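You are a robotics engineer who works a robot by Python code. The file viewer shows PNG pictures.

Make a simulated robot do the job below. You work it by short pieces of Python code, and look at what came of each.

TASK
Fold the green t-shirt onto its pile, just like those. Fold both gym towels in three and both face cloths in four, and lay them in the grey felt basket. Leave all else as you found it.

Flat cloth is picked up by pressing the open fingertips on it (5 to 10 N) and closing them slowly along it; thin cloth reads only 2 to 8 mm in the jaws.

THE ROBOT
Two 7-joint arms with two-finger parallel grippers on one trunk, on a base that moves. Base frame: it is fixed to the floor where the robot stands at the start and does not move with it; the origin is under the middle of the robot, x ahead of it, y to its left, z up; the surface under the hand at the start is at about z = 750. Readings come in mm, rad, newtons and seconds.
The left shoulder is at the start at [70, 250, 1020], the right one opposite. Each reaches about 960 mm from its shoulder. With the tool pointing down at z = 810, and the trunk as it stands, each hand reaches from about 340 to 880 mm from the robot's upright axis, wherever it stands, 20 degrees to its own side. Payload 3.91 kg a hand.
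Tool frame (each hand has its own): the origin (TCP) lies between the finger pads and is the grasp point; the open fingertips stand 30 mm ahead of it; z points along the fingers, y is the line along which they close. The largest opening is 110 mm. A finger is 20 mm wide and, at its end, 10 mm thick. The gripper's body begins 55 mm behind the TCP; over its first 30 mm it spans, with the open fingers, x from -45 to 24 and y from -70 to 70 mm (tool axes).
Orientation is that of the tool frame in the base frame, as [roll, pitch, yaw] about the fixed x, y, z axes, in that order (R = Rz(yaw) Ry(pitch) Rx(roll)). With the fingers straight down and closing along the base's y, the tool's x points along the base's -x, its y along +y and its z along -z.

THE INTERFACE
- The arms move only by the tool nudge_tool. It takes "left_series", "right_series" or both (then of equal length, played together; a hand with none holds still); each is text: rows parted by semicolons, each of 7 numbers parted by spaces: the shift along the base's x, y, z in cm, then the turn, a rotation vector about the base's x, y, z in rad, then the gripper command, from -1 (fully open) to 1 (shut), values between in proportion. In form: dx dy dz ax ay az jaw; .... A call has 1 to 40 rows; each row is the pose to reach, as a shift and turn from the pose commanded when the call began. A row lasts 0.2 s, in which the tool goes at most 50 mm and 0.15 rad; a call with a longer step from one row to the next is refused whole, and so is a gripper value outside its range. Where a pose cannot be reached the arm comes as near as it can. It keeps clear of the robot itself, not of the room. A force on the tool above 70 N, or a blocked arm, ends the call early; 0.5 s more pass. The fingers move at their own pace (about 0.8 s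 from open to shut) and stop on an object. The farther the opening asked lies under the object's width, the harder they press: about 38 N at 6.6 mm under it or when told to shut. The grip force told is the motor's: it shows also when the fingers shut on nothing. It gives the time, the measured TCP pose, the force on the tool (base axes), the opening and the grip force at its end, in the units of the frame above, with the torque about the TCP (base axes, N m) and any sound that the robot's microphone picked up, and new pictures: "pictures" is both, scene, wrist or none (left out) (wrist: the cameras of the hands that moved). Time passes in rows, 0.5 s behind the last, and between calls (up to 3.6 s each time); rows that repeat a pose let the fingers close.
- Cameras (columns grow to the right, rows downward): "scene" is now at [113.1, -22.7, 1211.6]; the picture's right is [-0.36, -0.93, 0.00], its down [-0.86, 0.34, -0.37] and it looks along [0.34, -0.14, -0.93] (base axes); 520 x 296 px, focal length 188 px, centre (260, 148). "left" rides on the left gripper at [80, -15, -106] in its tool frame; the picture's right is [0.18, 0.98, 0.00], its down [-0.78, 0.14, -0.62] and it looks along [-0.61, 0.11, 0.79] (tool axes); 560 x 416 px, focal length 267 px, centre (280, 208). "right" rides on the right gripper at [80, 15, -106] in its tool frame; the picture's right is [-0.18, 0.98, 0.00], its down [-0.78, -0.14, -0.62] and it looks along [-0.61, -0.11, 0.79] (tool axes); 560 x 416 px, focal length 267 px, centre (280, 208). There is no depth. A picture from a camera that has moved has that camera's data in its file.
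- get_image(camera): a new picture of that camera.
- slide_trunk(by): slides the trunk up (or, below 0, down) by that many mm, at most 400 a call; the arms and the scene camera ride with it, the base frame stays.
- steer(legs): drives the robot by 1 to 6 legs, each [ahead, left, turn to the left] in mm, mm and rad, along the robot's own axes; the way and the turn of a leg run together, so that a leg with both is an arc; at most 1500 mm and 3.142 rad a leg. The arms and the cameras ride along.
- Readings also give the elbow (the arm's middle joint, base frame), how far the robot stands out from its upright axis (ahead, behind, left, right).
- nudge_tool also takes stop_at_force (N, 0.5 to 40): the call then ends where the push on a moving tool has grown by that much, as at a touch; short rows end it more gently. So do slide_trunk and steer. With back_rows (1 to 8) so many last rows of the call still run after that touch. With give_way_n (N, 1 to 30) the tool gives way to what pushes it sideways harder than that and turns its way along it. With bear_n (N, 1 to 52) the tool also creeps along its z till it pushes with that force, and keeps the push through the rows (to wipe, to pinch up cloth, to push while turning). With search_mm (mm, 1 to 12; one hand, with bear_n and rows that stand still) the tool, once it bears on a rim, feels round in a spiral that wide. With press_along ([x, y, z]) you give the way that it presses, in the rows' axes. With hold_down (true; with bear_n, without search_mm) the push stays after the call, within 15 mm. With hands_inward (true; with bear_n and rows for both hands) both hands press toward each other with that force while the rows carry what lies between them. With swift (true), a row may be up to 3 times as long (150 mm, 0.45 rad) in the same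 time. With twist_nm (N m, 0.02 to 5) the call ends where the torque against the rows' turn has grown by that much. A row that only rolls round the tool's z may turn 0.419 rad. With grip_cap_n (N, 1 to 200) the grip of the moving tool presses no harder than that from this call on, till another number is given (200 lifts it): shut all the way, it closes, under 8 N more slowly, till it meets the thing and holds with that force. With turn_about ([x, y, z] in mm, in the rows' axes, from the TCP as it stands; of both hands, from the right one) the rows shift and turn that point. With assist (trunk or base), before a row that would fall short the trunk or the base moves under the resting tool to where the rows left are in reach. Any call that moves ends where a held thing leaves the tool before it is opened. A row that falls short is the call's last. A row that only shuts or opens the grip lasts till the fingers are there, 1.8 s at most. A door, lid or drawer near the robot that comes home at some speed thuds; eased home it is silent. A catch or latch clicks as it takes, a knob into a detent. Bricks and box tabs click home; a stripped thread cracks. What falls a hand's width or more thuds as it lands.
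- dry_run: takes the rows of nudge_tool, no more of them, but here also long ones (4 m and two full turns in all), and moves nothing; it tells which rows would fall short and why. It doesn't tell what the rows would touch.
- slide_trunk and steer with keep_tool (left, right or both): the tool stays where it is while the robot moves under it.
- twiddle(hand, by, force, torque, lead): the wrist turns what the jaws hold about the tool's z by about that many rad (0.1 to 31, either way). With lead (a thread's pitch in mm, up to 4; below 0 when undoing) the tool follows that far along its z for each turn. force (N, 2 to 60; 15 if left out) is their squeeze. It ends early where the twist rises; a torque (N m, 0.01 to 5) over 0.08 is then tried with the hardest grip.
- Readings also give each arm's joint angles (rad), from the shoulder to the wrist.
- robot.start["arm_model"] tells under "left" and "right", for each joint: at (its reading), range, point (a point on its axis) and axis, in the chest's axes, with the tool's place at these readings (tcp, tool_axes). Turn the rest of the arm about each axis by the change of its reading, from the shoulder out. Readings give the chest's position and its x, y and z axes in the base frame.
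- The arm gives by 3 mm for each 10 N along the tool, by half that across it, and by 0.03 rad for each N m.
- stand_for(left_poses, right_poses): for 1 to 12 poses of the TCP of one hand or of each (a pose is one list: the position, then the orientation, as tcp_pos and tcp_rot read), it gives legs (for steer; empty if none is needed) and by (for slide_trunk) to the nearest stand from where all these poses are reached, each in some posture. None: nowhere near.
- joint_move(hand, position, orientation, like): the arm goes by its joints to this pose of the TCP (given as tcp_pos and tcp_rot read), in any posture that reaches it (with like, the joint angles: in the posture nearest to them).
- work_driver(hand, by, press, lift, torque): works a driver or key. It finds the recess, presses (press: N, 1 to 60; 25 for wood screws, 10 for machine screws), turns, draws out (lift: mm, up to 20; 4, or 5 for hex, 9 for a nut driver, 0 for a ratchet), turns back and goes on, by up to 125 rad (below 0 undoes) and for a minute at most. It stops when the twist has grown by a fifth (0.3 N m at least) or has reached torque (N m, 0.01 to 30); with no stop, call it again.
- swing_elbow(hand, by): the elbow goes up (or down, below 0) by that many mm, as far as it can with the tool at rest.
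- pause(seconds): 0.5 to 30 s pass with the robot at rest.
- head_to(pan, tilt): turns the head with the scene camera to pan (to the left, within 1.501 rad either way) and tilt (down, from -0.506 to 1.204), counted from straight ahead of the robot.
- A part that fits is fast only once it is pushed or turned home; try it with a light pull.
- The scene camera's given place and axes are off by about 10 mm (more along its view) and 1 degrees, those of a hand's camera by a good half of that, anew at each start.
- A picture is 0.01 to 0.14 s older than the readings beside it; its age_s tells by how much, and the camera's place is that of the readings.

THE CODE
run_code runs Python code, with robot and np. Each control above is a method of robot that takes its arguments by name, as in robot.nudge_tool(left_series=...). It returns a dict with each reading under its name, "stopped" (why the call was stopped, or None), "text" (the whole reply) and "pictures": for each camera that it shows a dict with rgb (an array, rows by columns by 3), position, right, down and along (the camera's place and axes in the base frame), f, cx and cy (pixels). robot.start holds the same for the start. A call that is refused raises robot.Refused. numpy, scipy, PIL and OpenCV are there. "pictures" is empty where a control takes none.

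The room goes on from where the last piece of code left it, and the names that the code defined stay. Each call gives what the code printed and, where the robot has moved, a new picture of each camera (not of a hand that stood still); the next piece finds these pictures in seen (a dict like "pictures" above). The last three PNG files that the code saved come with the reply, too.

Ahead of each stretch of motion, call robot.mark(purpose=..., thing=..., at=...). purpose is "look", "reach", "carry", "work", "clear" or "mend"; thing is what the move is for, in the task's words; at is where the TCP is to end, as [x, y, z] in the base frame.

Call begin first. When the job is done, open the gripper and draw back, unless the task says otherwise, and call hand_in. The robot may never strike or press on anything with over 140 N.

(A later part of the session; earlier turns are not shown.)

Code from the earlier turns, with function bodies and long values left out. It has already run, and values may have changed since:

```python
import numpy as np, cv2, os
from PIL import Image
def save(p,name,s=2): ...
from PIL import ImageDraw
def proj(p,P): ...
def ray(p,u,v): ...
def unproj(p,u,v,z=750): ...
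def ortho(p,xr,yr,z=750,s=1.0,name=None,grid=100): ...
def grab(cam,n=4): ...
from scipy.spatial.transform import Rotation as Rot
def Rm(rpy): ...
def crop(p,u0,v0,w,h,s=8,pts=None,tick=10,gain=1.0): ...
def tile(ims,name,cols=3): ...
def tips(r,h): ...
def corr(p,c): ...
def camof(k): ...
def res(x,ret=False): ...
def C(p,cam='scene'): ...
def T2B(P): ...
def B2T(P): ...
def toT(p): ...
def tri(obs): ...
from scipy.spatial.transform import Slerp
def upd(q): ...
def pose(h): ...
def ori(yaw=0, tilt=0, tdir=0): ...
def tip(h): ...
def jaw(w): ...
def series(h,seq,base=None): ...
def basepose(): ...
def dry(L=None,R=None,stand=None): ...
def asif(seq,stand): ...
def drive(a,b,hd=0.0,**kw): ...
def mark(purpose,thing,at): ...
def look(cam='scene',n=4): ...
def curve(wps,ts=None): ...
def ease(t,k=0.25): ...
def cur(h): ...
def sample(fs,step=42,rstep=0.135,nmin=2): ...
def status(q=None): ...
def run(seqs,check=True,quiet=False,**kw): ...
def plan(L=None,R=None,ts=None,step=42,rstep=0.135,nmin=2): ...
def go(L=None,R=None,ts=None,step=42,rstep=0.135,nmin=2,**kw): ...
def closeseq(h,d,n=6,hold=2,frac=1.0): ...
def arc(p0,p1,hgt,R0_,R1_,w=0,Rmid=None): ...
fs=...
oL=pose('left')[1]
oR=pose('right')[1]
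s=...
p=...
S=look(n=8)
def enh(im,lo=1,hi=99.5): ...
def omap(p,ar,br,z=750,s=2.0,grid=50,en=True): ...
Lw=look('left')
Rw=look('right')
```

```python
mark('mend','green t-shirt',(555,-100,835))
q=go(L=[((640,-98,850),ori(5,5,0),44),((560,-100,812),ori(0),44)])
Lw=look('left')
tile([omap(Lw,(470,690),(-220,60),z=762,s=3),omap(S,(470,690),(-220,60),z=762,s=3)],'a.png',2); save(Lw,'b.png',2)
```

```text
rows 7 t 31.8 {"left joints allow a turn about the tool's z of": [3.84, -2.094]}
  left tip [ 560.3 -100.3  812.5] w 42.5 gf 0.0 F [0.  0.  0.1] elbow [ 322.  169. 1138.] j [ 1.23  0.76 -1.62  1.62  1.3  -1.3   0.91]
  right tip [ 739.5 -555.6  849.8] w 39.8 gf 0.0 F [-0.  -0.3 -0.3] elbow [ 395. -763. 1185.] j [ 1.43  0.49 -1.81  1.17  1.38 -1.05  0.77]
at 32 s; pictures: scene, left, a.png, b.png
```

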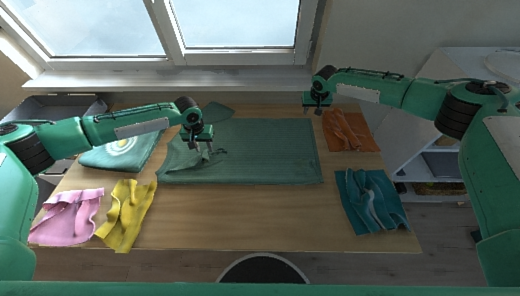

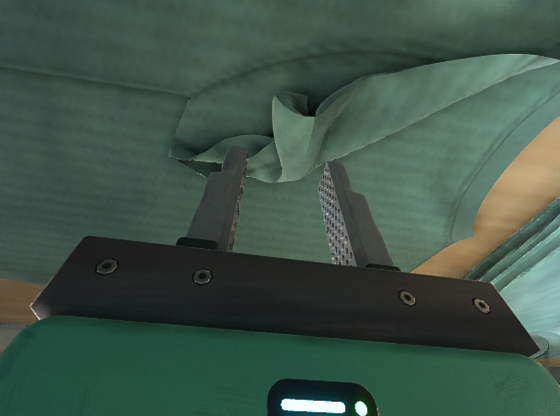

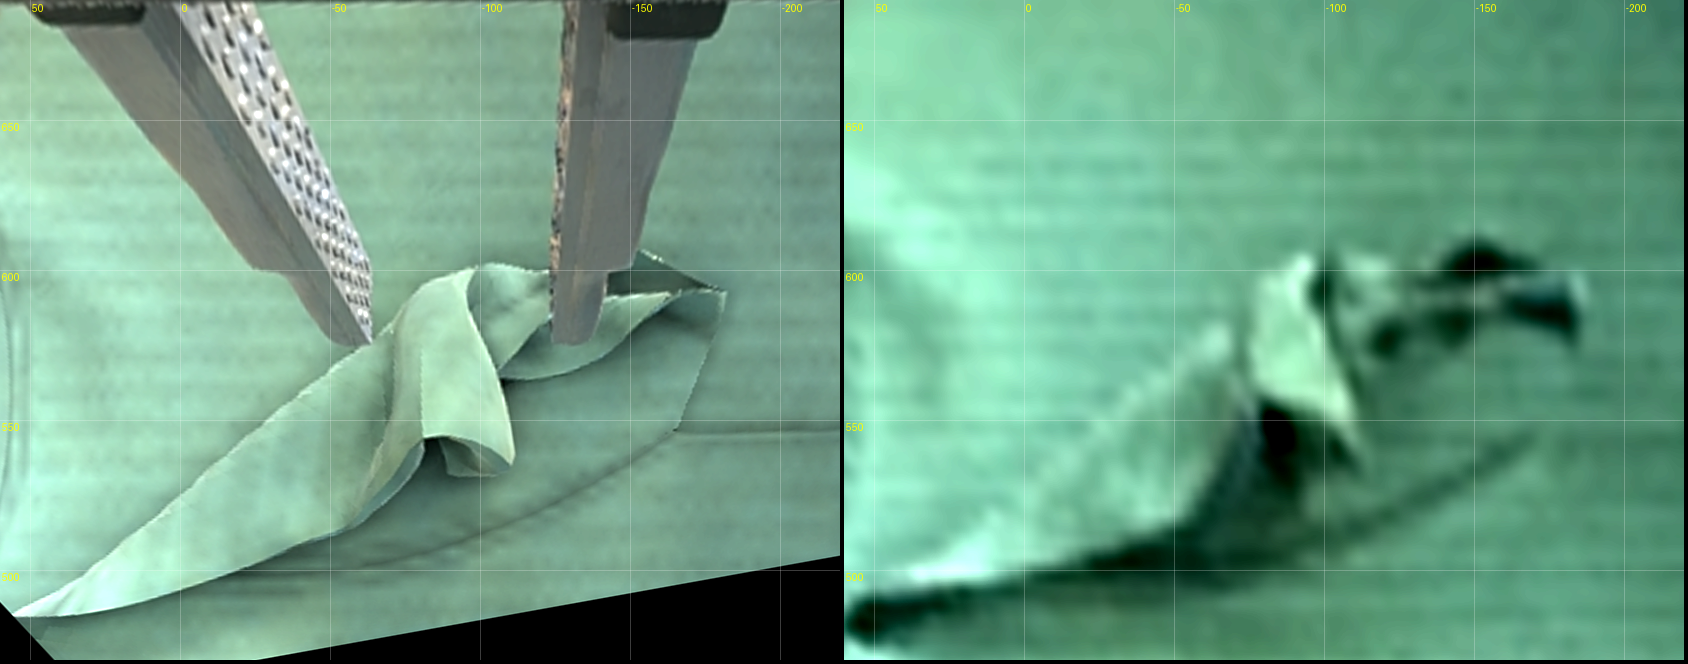

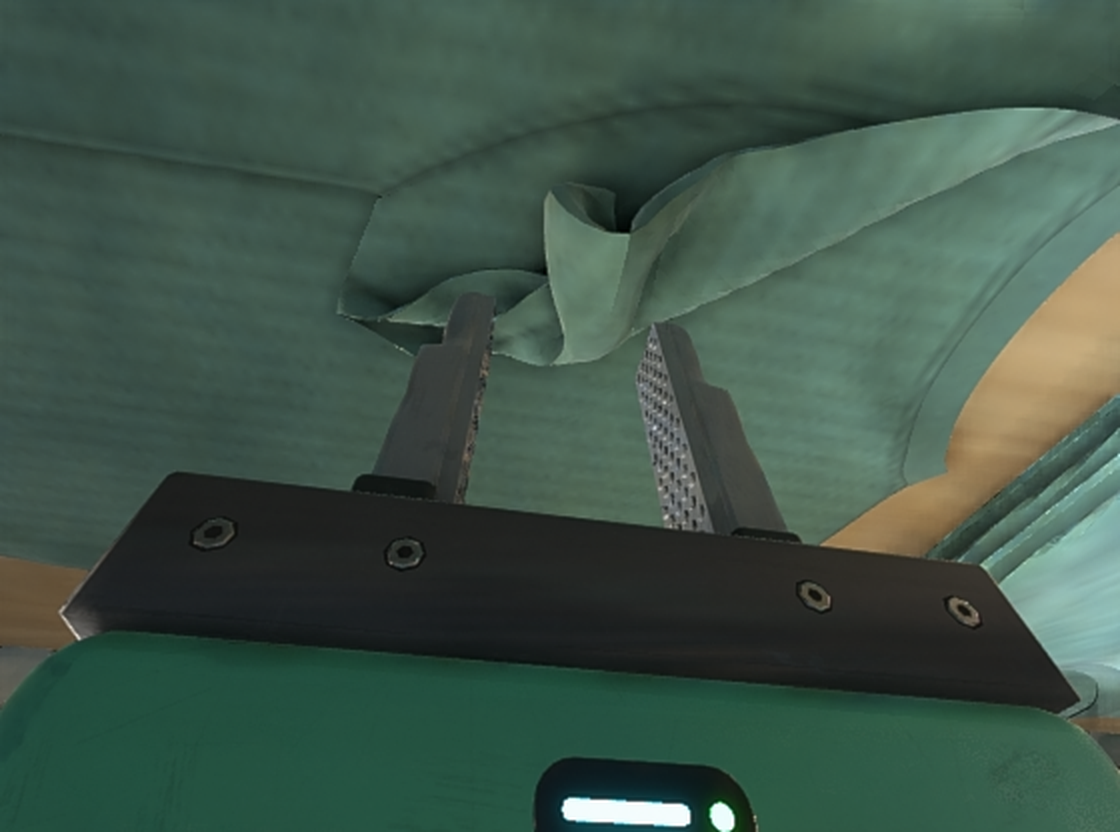

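```python
mark('mend','green t-shirt',(541,-95,787))
p=plan(L=[((543,-95,785),ori(0),44),((541,-95,757),ori(0),44)])
p['left']+=[((541,-95,757),ori(0),w) for w in(28,12,0,0,0)]
q=run(p)
if q['left_gripper_width']>0.8:
    q=run(sample({'left':arc(tip('left'),(652,-62,764),38,pose('left')[1],ori(0,35,180))},step=30,rstep=0.1))
S=look(); Lw=look('left')
tile([omap(S,(420,720),(-250,130),s=2.2),omap(Lw,(420,720),(-250,130),s=2.2)],'a.png',2)
```

```text
rows 7 t 39.9 {'left_mean force': [-0.17, -0.06, 0.2], 'right_mean force': [0.03, 0.06, -0.2], "left joints allow a turn about the tool's z of": [3.84, -2.094]}
  left tip [541.5 -95.3 756.7] w 4.8 gf 24.6 F [-0.2  0.2  0.1] elbow [ 314.  169. 1115.] j [ 1.15  0.75 -1.66  1.6   1.23 -1.21  0.92]
  right tip [ 739.5 -555.6  849.9] w 39.8 gf 0.0 F [ 0.1 -0.1 -0.2] elbow [ 395. -763. 1185.] j [ 1.43  0.49 -1.81  1.16  1.38 -1.04  0.77]
NOT RUN: left hand would fall short: row 8, 9 (row 8: the arm is stretched; short by 13.0 mm and 0.052 rad; the last pose is in reach with the trunk moved by -100.0 mm; with assist the robot looks for a place from which the rows are in reach)
Traceback (most recent call last):
  File "code19", line 7, in <module>
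    q=run(sample({'left':arc(tip('left'),(652,-62,764),38,pose('left')[1],ori(0,35,180))},step=30,rstep=0.1))
  File "code12", line 29, in run
    if 'every row is in reach' not in t: print('NOT RUN:',t); raise RuntimeError('reach')
                                                              ^^^^^^^^^^^^^^^^^^^^^^^^^^^
RuntimeError: reach
at 40 s; pictures: scene, left
```

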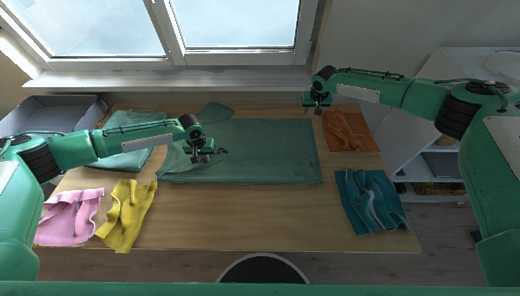

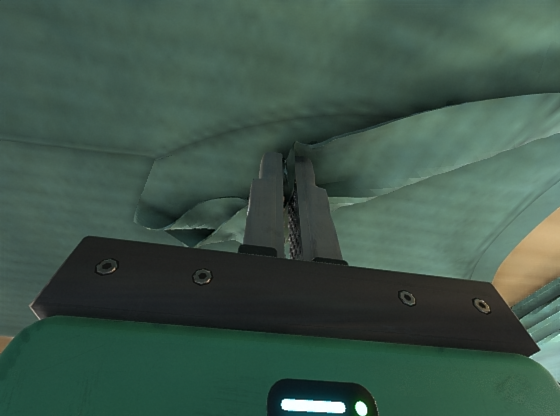

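```python
q=run(sample({'left':arc(tip('left'),(642,-55,764),36,pose('left')[1],ori(0,28,180))},step=30,rstep=0.1))
S=look(); Lw=look('left')
tile([omap(S,(420,720),(-250,130),s=2.2),omap(Lw,(420,720),(-250,130),s=2.2)],'a.png',2)
```

```text
rows 7 t 42.4 {"left joints allow a turn about the tool's z of": [3.142, -2.793]}
  left tip [642.7 -54.9 764. ] w 4.8 gf 24.9 F [-0.6  1.2  0.6] elbow [ 401.   -6. 1099.] j [ 1.2   0.26 -1.6   0.45  1.61 -1.67  0.19]
  right tip [ 739.4 -555.9  849.9] w 39.8 gf 0.1 F [ 0.1  0.2 -0.1] elbow [ 395. -763. 1185.] j [ 1.43  0.49 -1.81  1.17  1.38 -1.04  0.77]
at 43 s; pictures: scene, left, a.png
```

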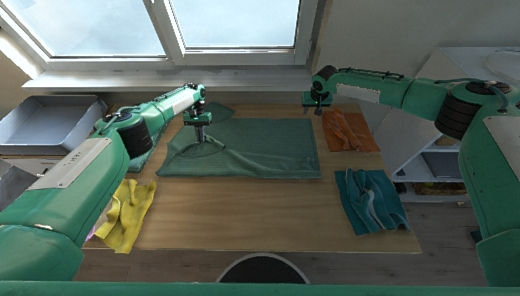

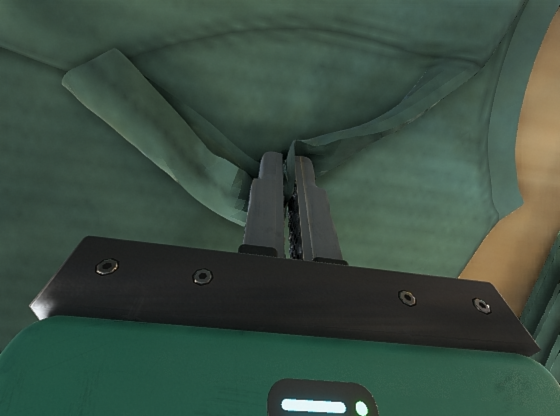

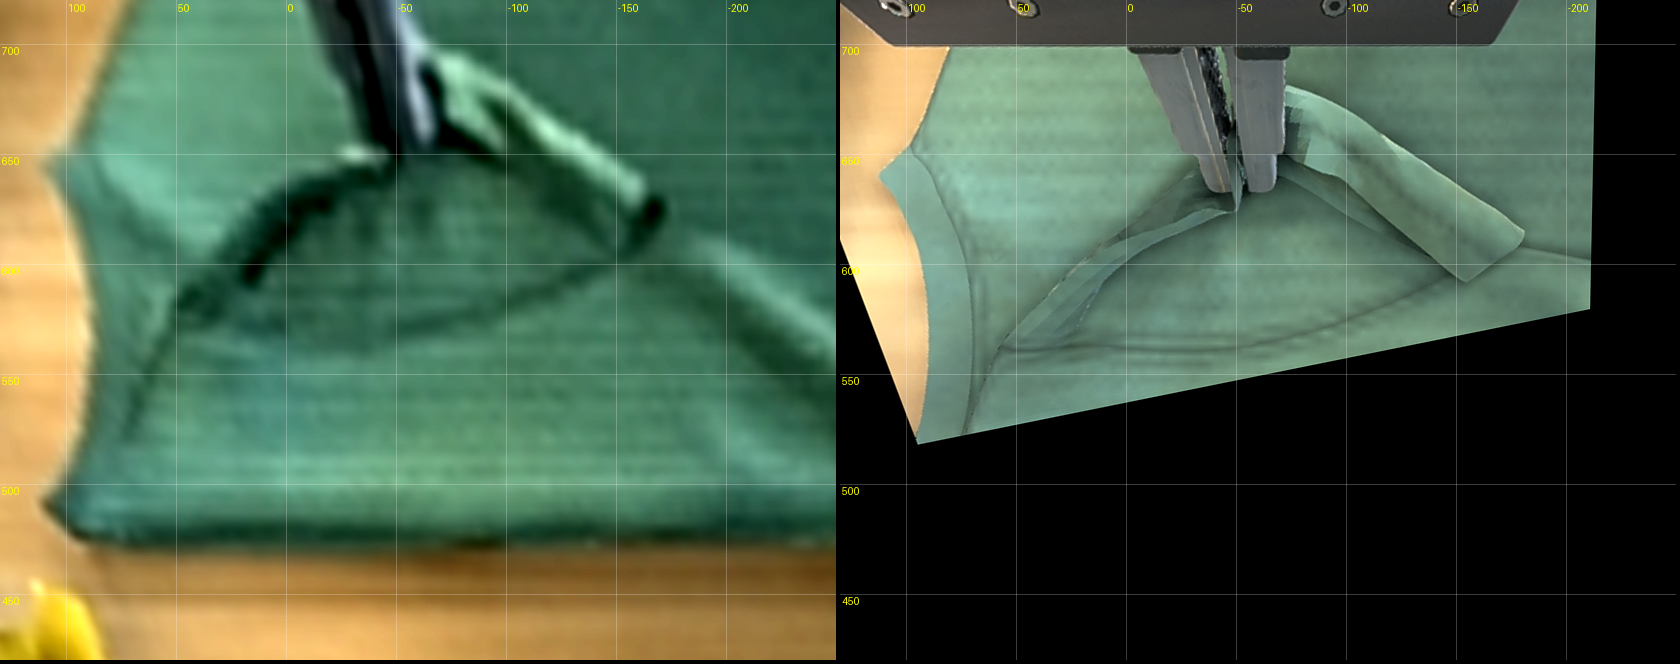

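```python
omap(S,(380,950),(-650,200),s=1.9).save('a.png'); save(Lw,'b.png',2)
```

```text
at 43 s; pictures: a.png, b.png
```

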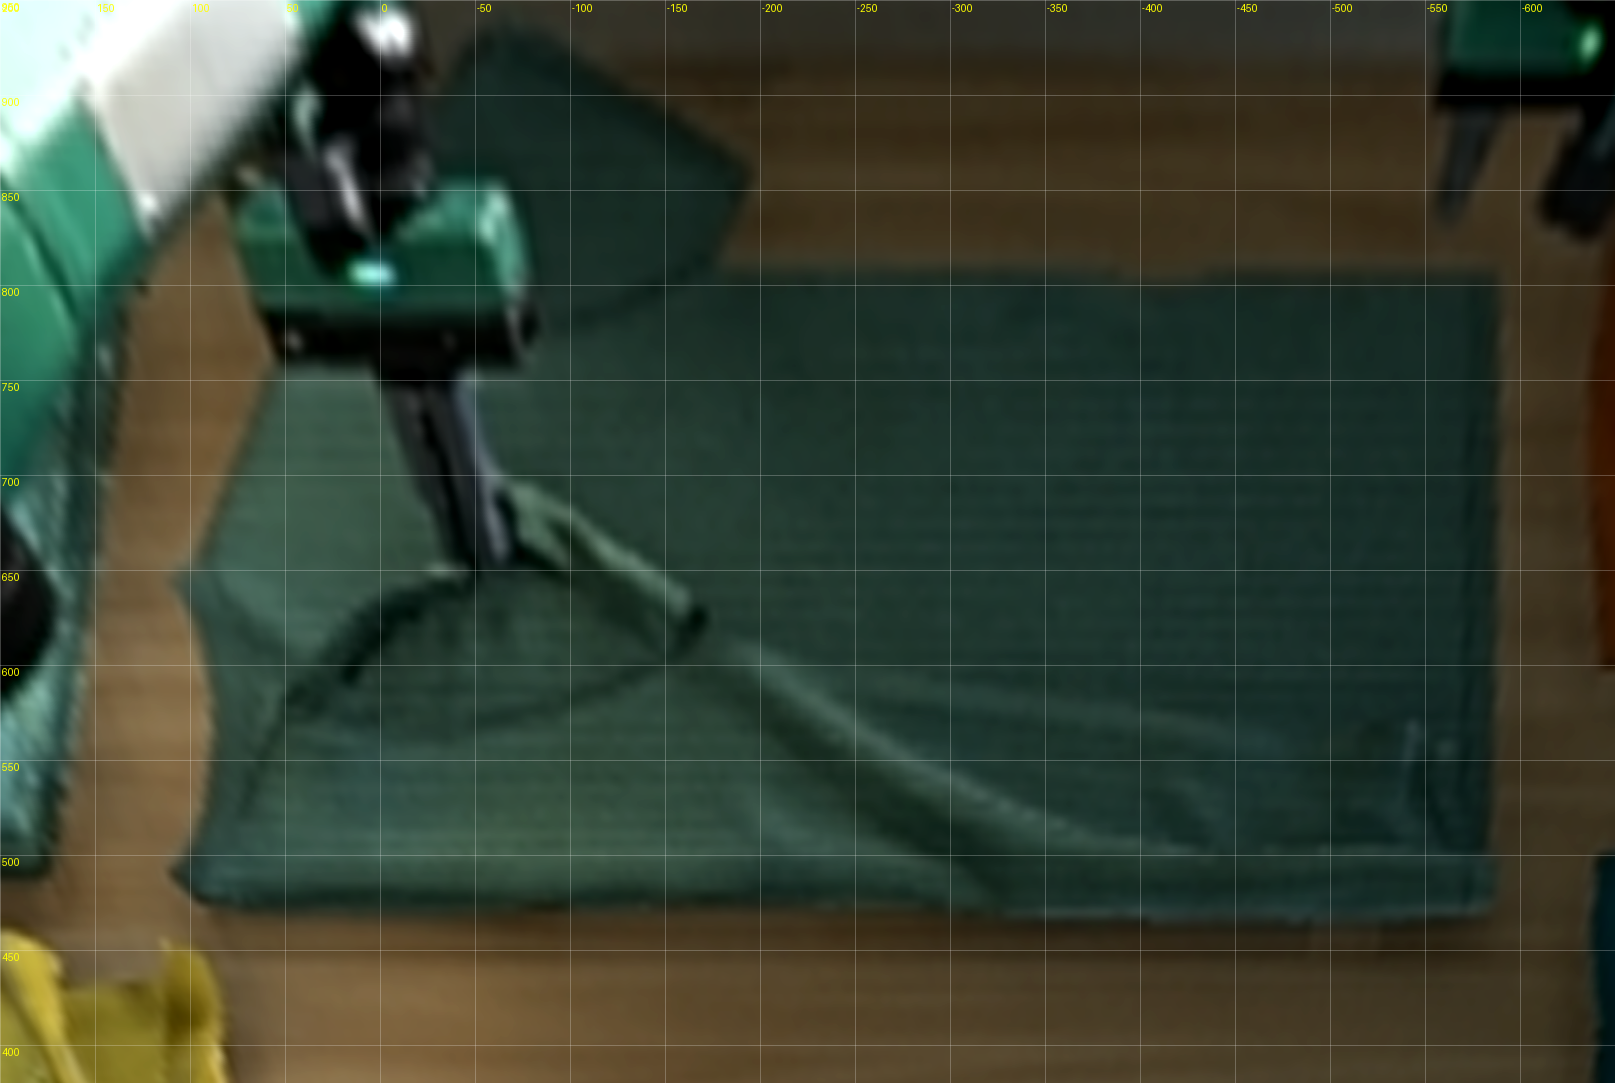

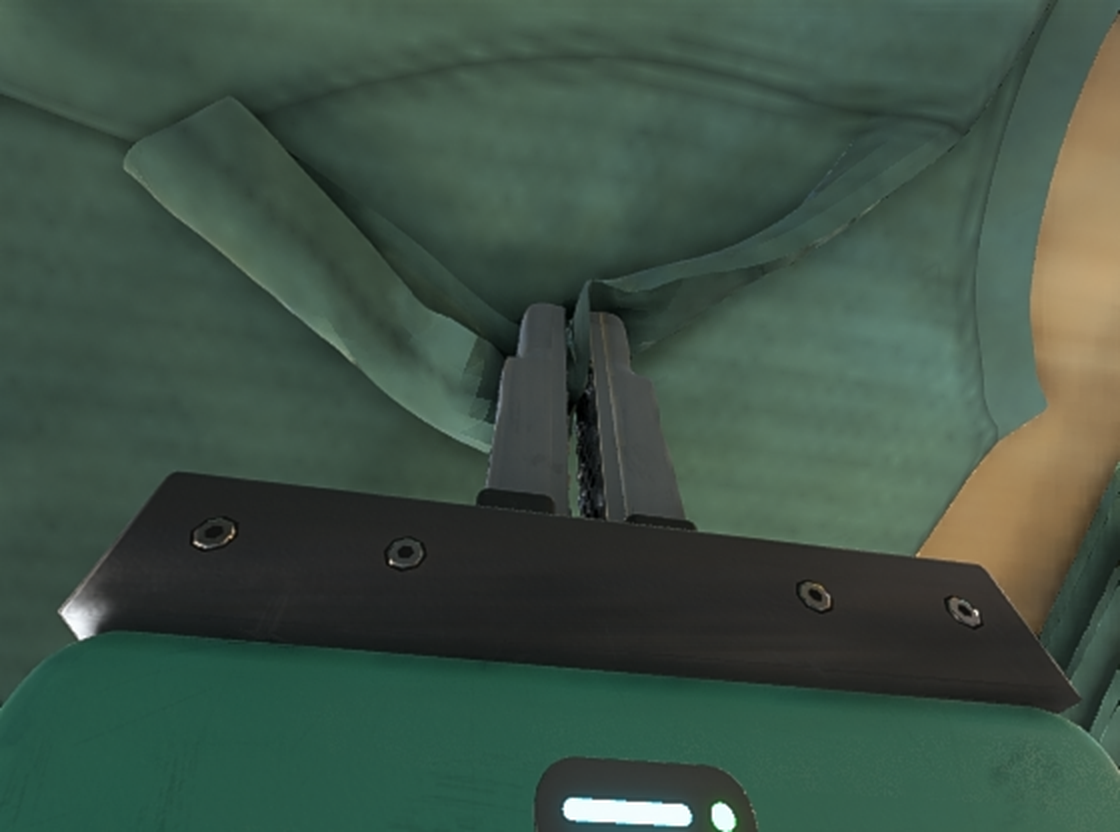

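```python
mark('mend','green t-shirt',(560,-58,795))
q=go(L=[((610,-55,805),ori(0,28,180),0),((555,-56,828),ori(0,28,180),0),((525,-57,822),ori(0,30,180),0)],step=28)
S=look(); Lw=look('left')
omap(S,(380,950),(-650,200),s=1.6).save('a.png'); save(Lw,'b.png',2)
```

```text
rows 8 t 45.3 {"left joints allow a turn about the tool's z of": [3.491, -2.269]}
  left tip [524.2 -56.6 822. ] w 4.8 gf 25.0 F [-0.4  1.1  1.1] elbow [ 340.  144. 1129.] j [ 1.22  0.68 -1.59  1.31  1.68 -1.69  0.63]
  right tip [ 739.5 -555.6  849.8] w 39.8 gf 0.0 F [-0.1 -0.1 -0.2] elbow [ 395. -763. 1185.] j [ 1.43  0.49 -1.81  1.17  1.38 -1.05  0.77]
at 45 s; pictures: scene, left, a.png, b.png
```

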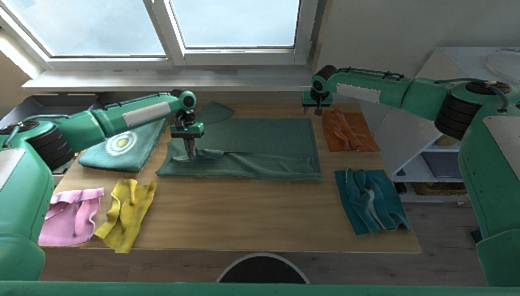

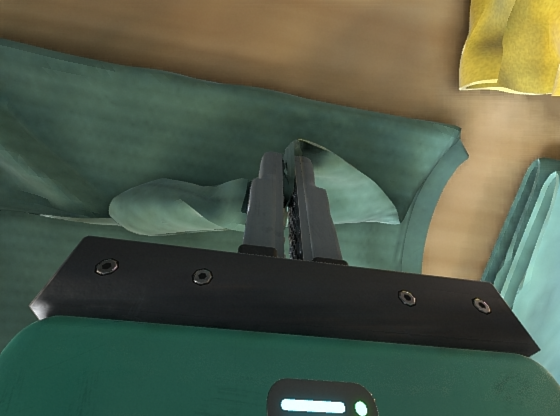

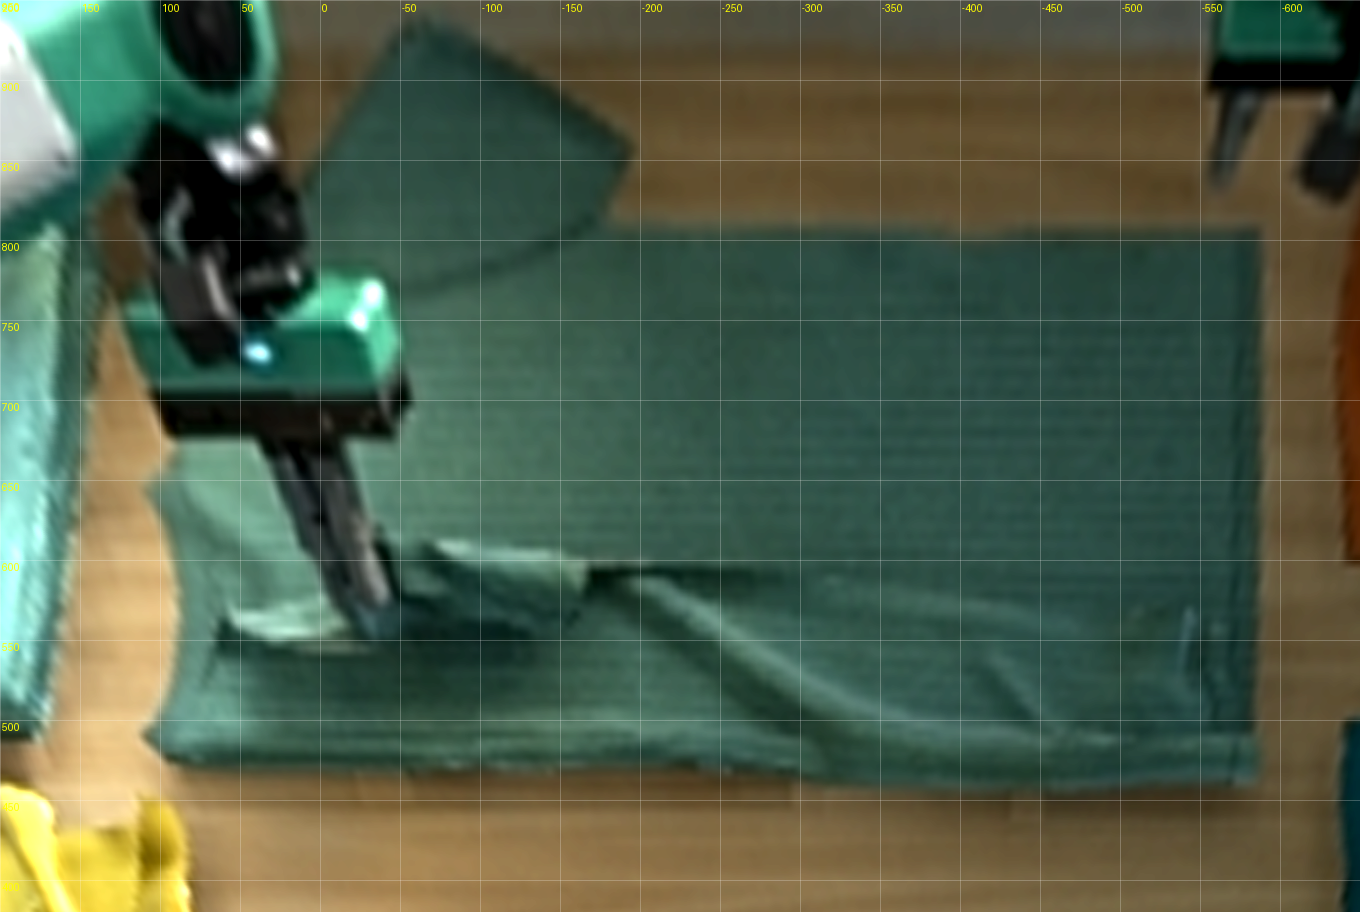

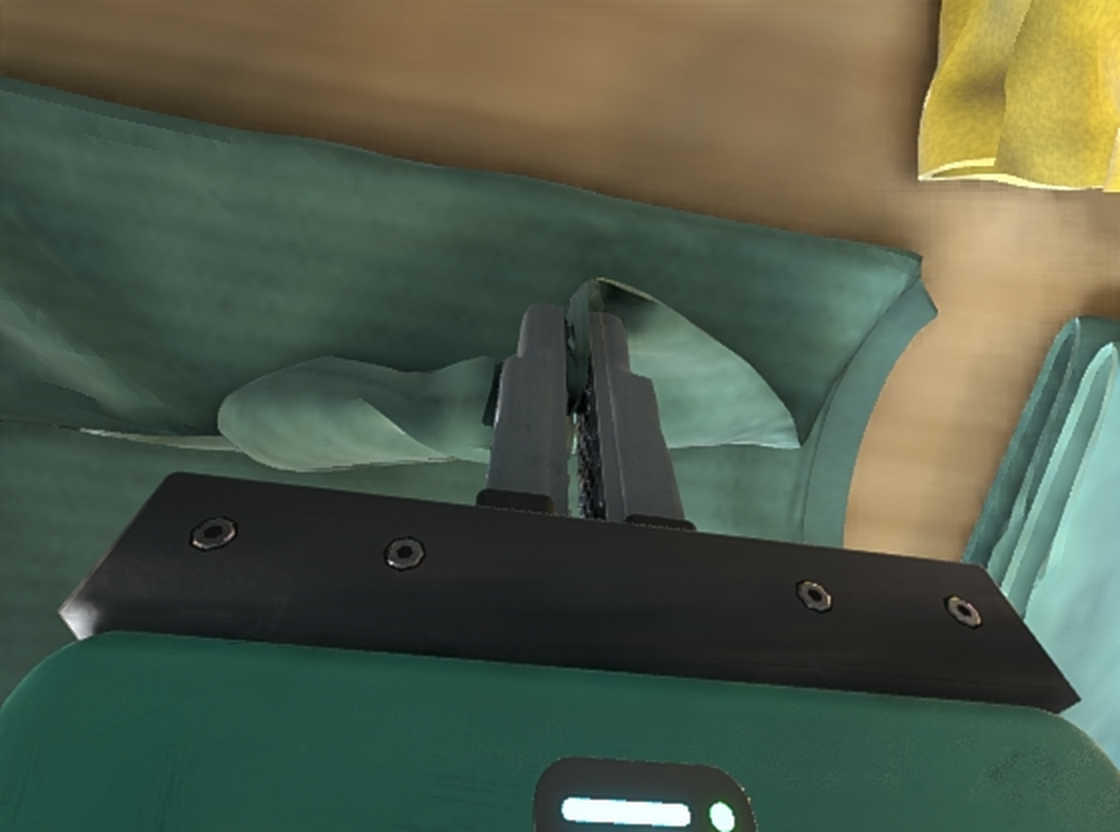

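```python
mark('mend','green t-shirt',(425,-58,920))
q=go(L=[((485,-58,865),ori(0,22,180),0),((425,-60,888),ori(0,15,180),0)],step=26)
S=look(); Lw=look('left')
omap(S,(280,950),(-650,200),s=1.5).save('a.png'); save(Lw,'b.png',2)
```

```text
rows 7 t 47.2 {"left joints allow a turn about the tool's z of": [3.84, -1.92]}
  left tip [425.2 -60.2 888.3] w 4.8 gf 24.9 F [-0.2  0.3  0. ] elbow [ 261.  231. 1170.] j [ 1.27  0.99 -1.57  1.95  1.54 -1.55  0.96]
  right tip [ 739.7 -555.4  849.7] w 39.8 gf 0.1 F [-0.2 -0.2 -0.2] elbow [ 395. -762. 1185.] j [ 1.43  0.49 -1.81  1.16  1.38 -1.04  0.77]
at 48 s; pictures: scene, left, a.png, b.png
```

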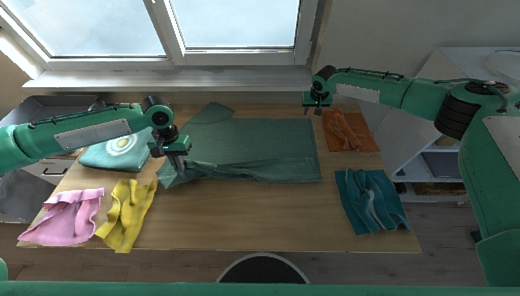

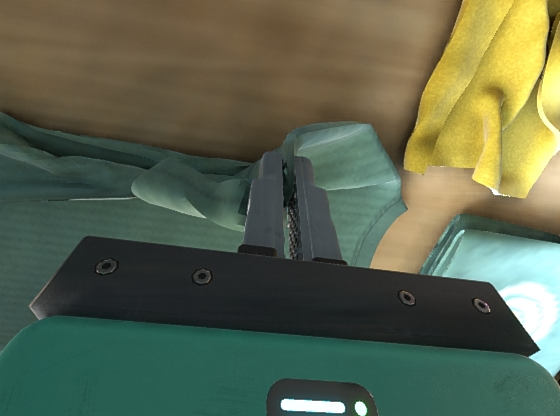

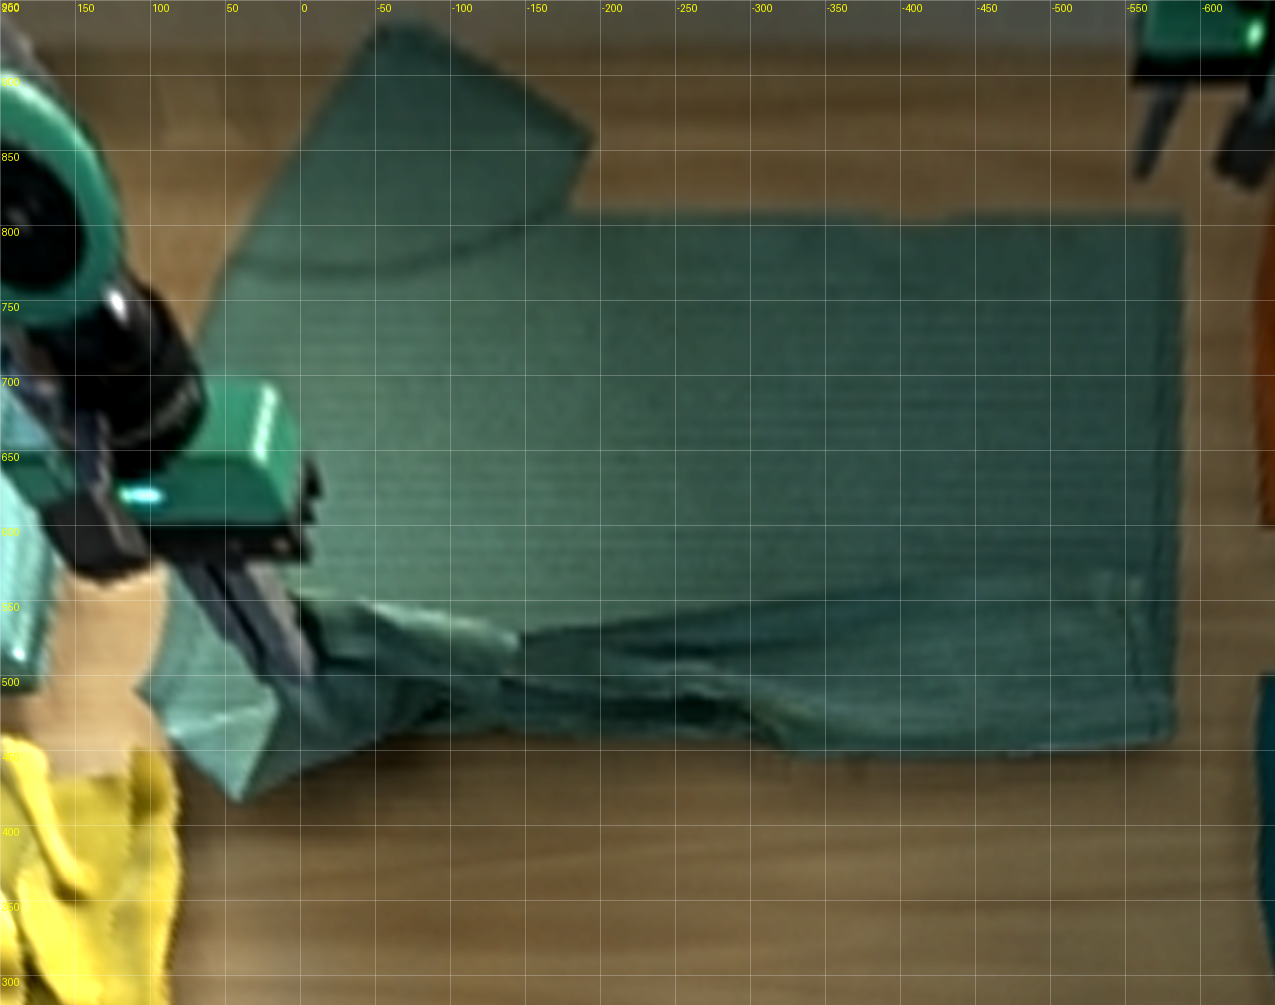

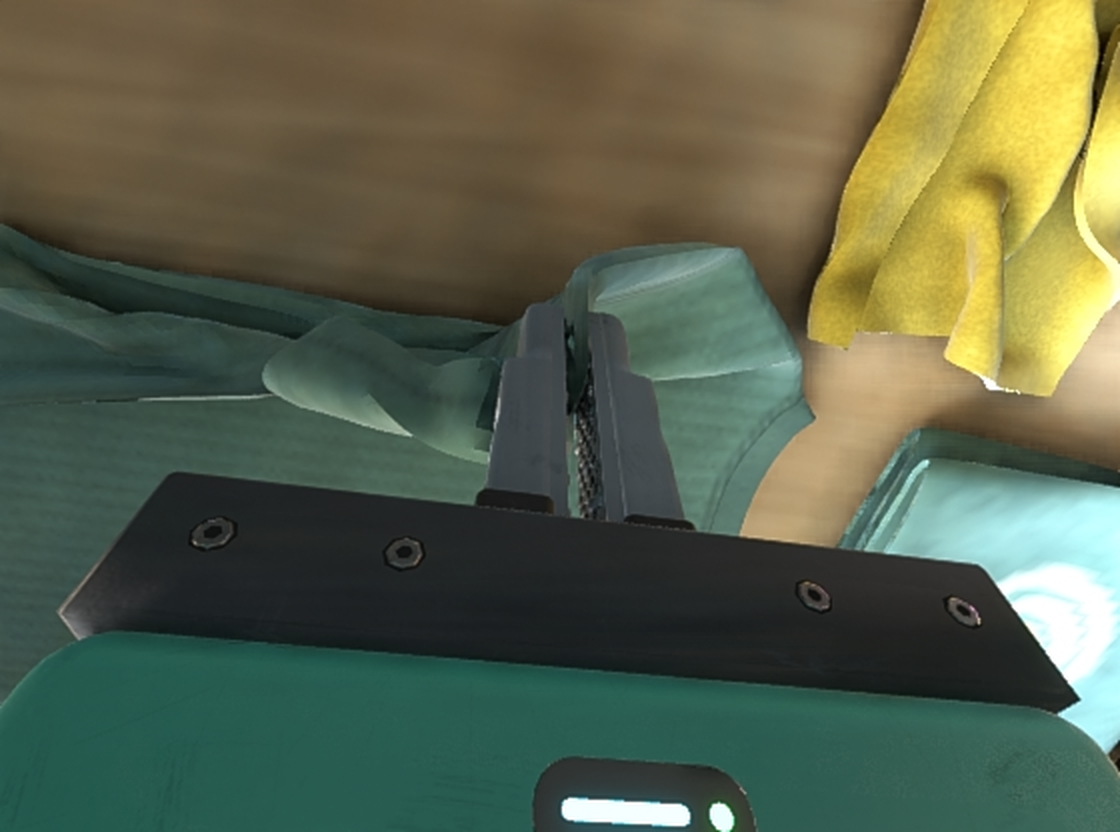

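```python
mark('mend','green t-shirt',(282,-62,795))
q=go(L=[((365,-61,865),ori(0,0,0),0),((310,-62,812),ori(0,8,0),0),((280,-62,766),ori(0,10,0),0)],step=30)
S=look(); Lw=look('left')
omap(S,(180,950),(-650,200),s=1.3).save('a.png'); save(Lw,'b.png',2)
```

```text
rows 10 t 50.3 {"left joints allow a turn about the tool's z of": [4.712, -1.745]}
  left tip [280.  -61.7 766.3] w 4.8 gf 24.8 F [ 0.2 -0.8  0.3] elbow [ 165.  271. 1130.] j [ 0.9   1.18 -1.83  2.37  0.52 -1.18  1.47]
  right tip [ 739.4 -555.3  850. ] w 39.8 gf 0.1 F [-0.1  0.  -0.2] elbow [ 395. -762. 1184.] j [ 1.43  0.49 -1.81  1.16  1.38 -1.05  0.77]
at 50 s; pictures: scene, left, a.png, b.png
```

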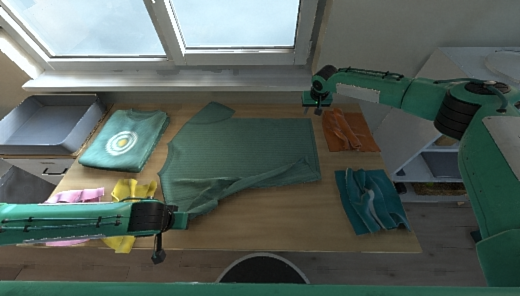

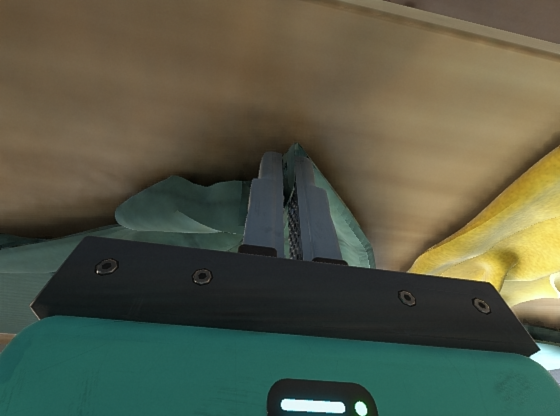

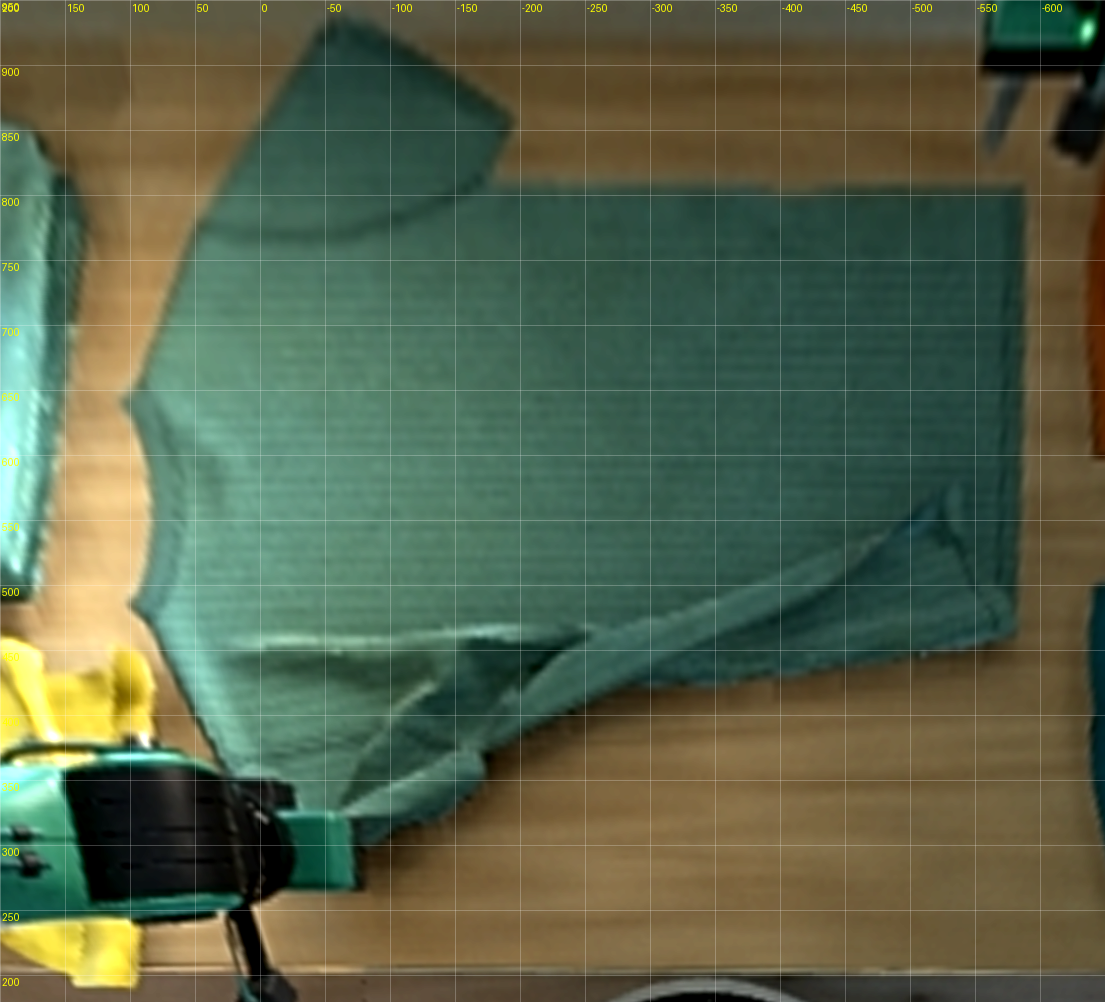

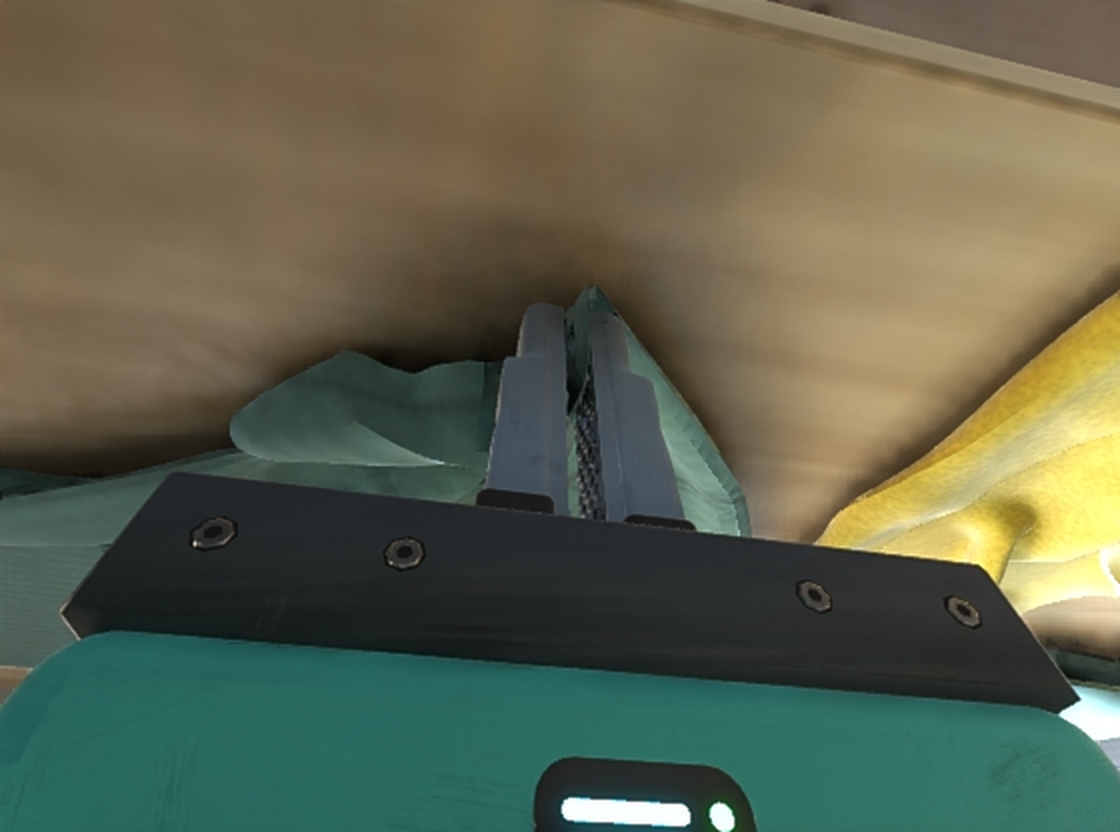

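```python
mark('mend','green t-shirt',(555,-520,835))
q=go(R=[((640,-535,842),ori(0,5,0),40),((560,-522,805),ori(0),40)])
Rw=look('right')
tile([omap(Rw,(420,640),(-620,-340),z=756,s=3),omap(S,(420,640),(-620,-340),z=756,s=3)],'a.png',2); save(Rw,'b.png',2)
```

```text
rows 6 t 52.2 {"right joints allow a turn about the tool's z of": [1.92, -4.014]}
  left tip [280.4 -61.6 766.5] w 4.8 gf 25.1 F [ 0.1 -0.6  0.2] elbow [ 165.  271. 1130.] j [ 0.9   1.18 -1.83  2.37  0.52 -1.18  1.47]
  right tip [ 559.9 -522.7  804.5] w 39.8 gf 0.0 F [-0.2 -0.2  0.1] elbow [ 369. -805. 1176.] j [ 1.4   0.61 -1.89  1.6   1.4  -1.17  1.05]
at 52 s; pictures: scene, right, a.png, b.png
```

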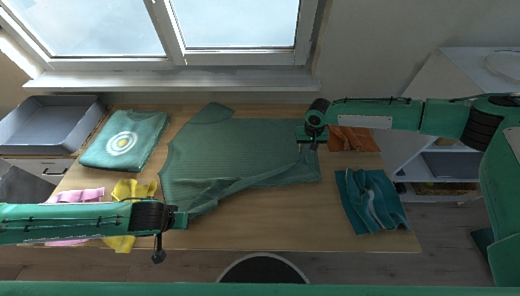

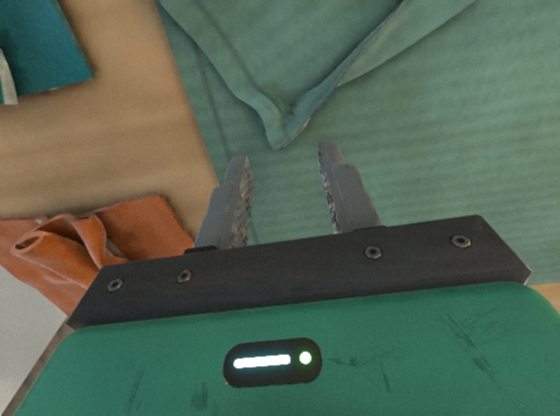

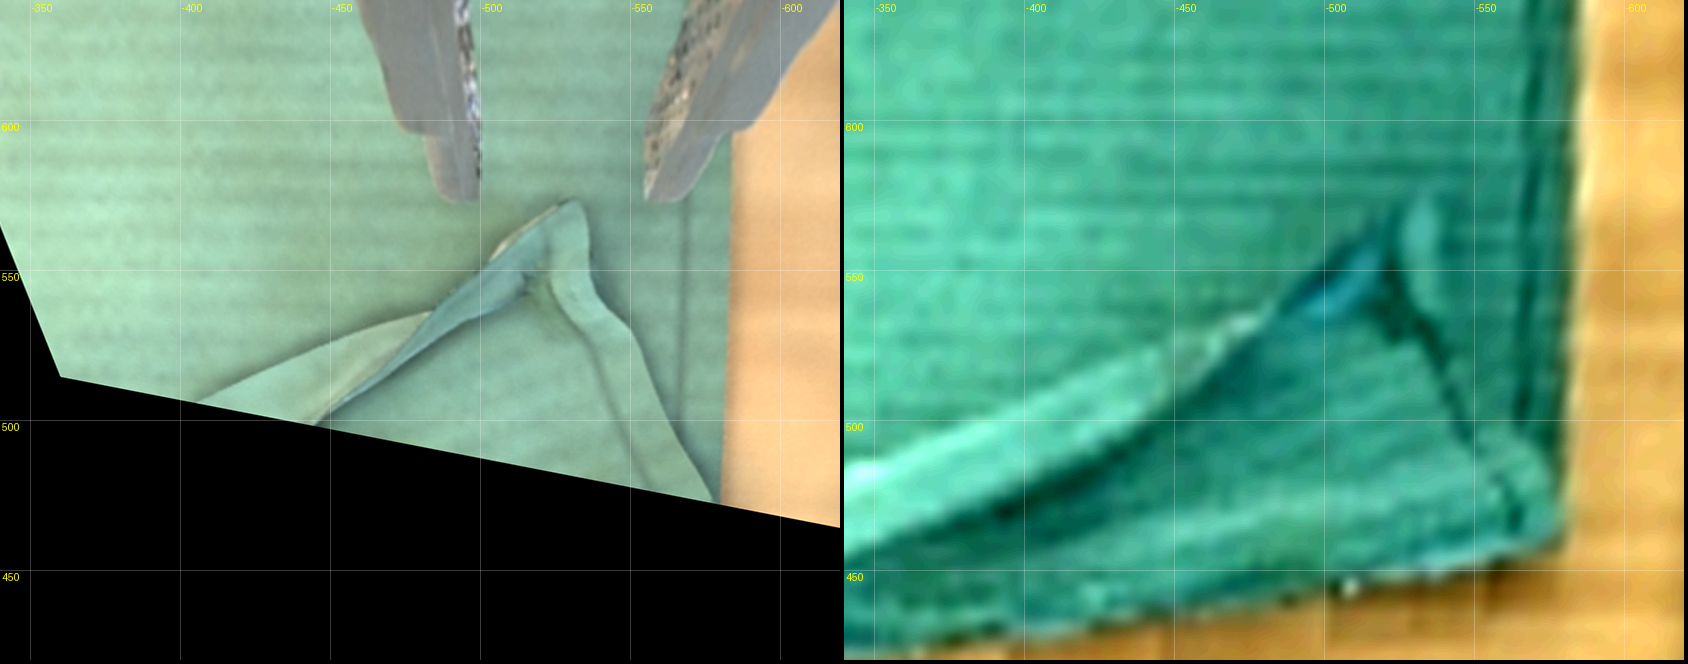

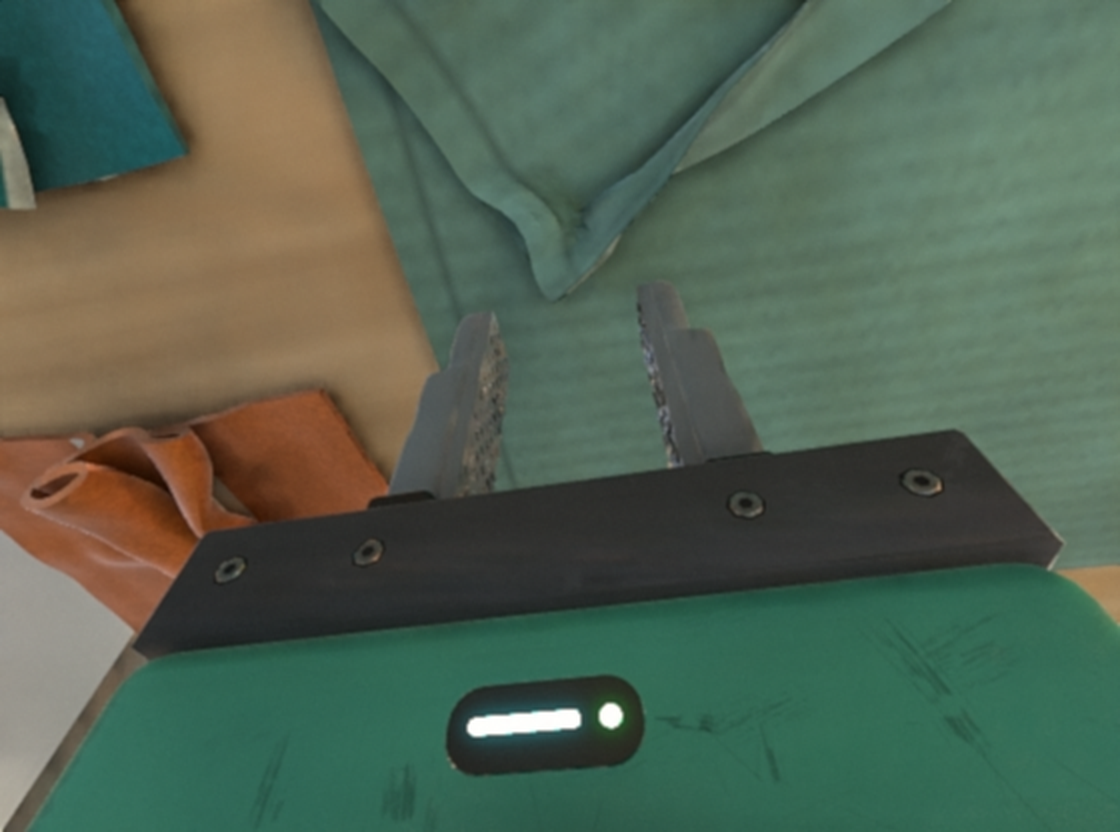

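```python
mark('mend','green t-shirt',(555,-523,784))
p=plan(R=[((556,-523,775),ori(0),40),((555,-523,754),ori(0),40)])
p['right']+=[((555,-523,754),ori(0),w) for w in(28,15,0,0,0)]
q=run(p)
Rw=look('right'); save(Rw,'b.png',2)
```

```text
rows 7 t 54.7 {'left_mean force': [0.41, -0.56, 0.27], 'right_mean force': [-0.19, 0.11, 0.13], "right joints allow a turn about the tool's z of": [1.92, -4.014]}
  left tip [280.3 -61.6 766.5] w 4.8 gf 25.2 F [ 0.2 -0.6  0.3] elbow [ 165.  271. 1130.] j [ 0.9   1.18 -1.83  2.37  0.52 -1.18  1.47]
  right tip [ 555.1 -523.2  755. ] w 2.4 gf 38.7 F [-0.1  0.3  0.1] elbow [ 367. -798. 1147.] j [ 1.31  0.59 -1.9   1.54  1.35 -1.1   1.04]
at 55 s; pictures: scene, right, b.png
```

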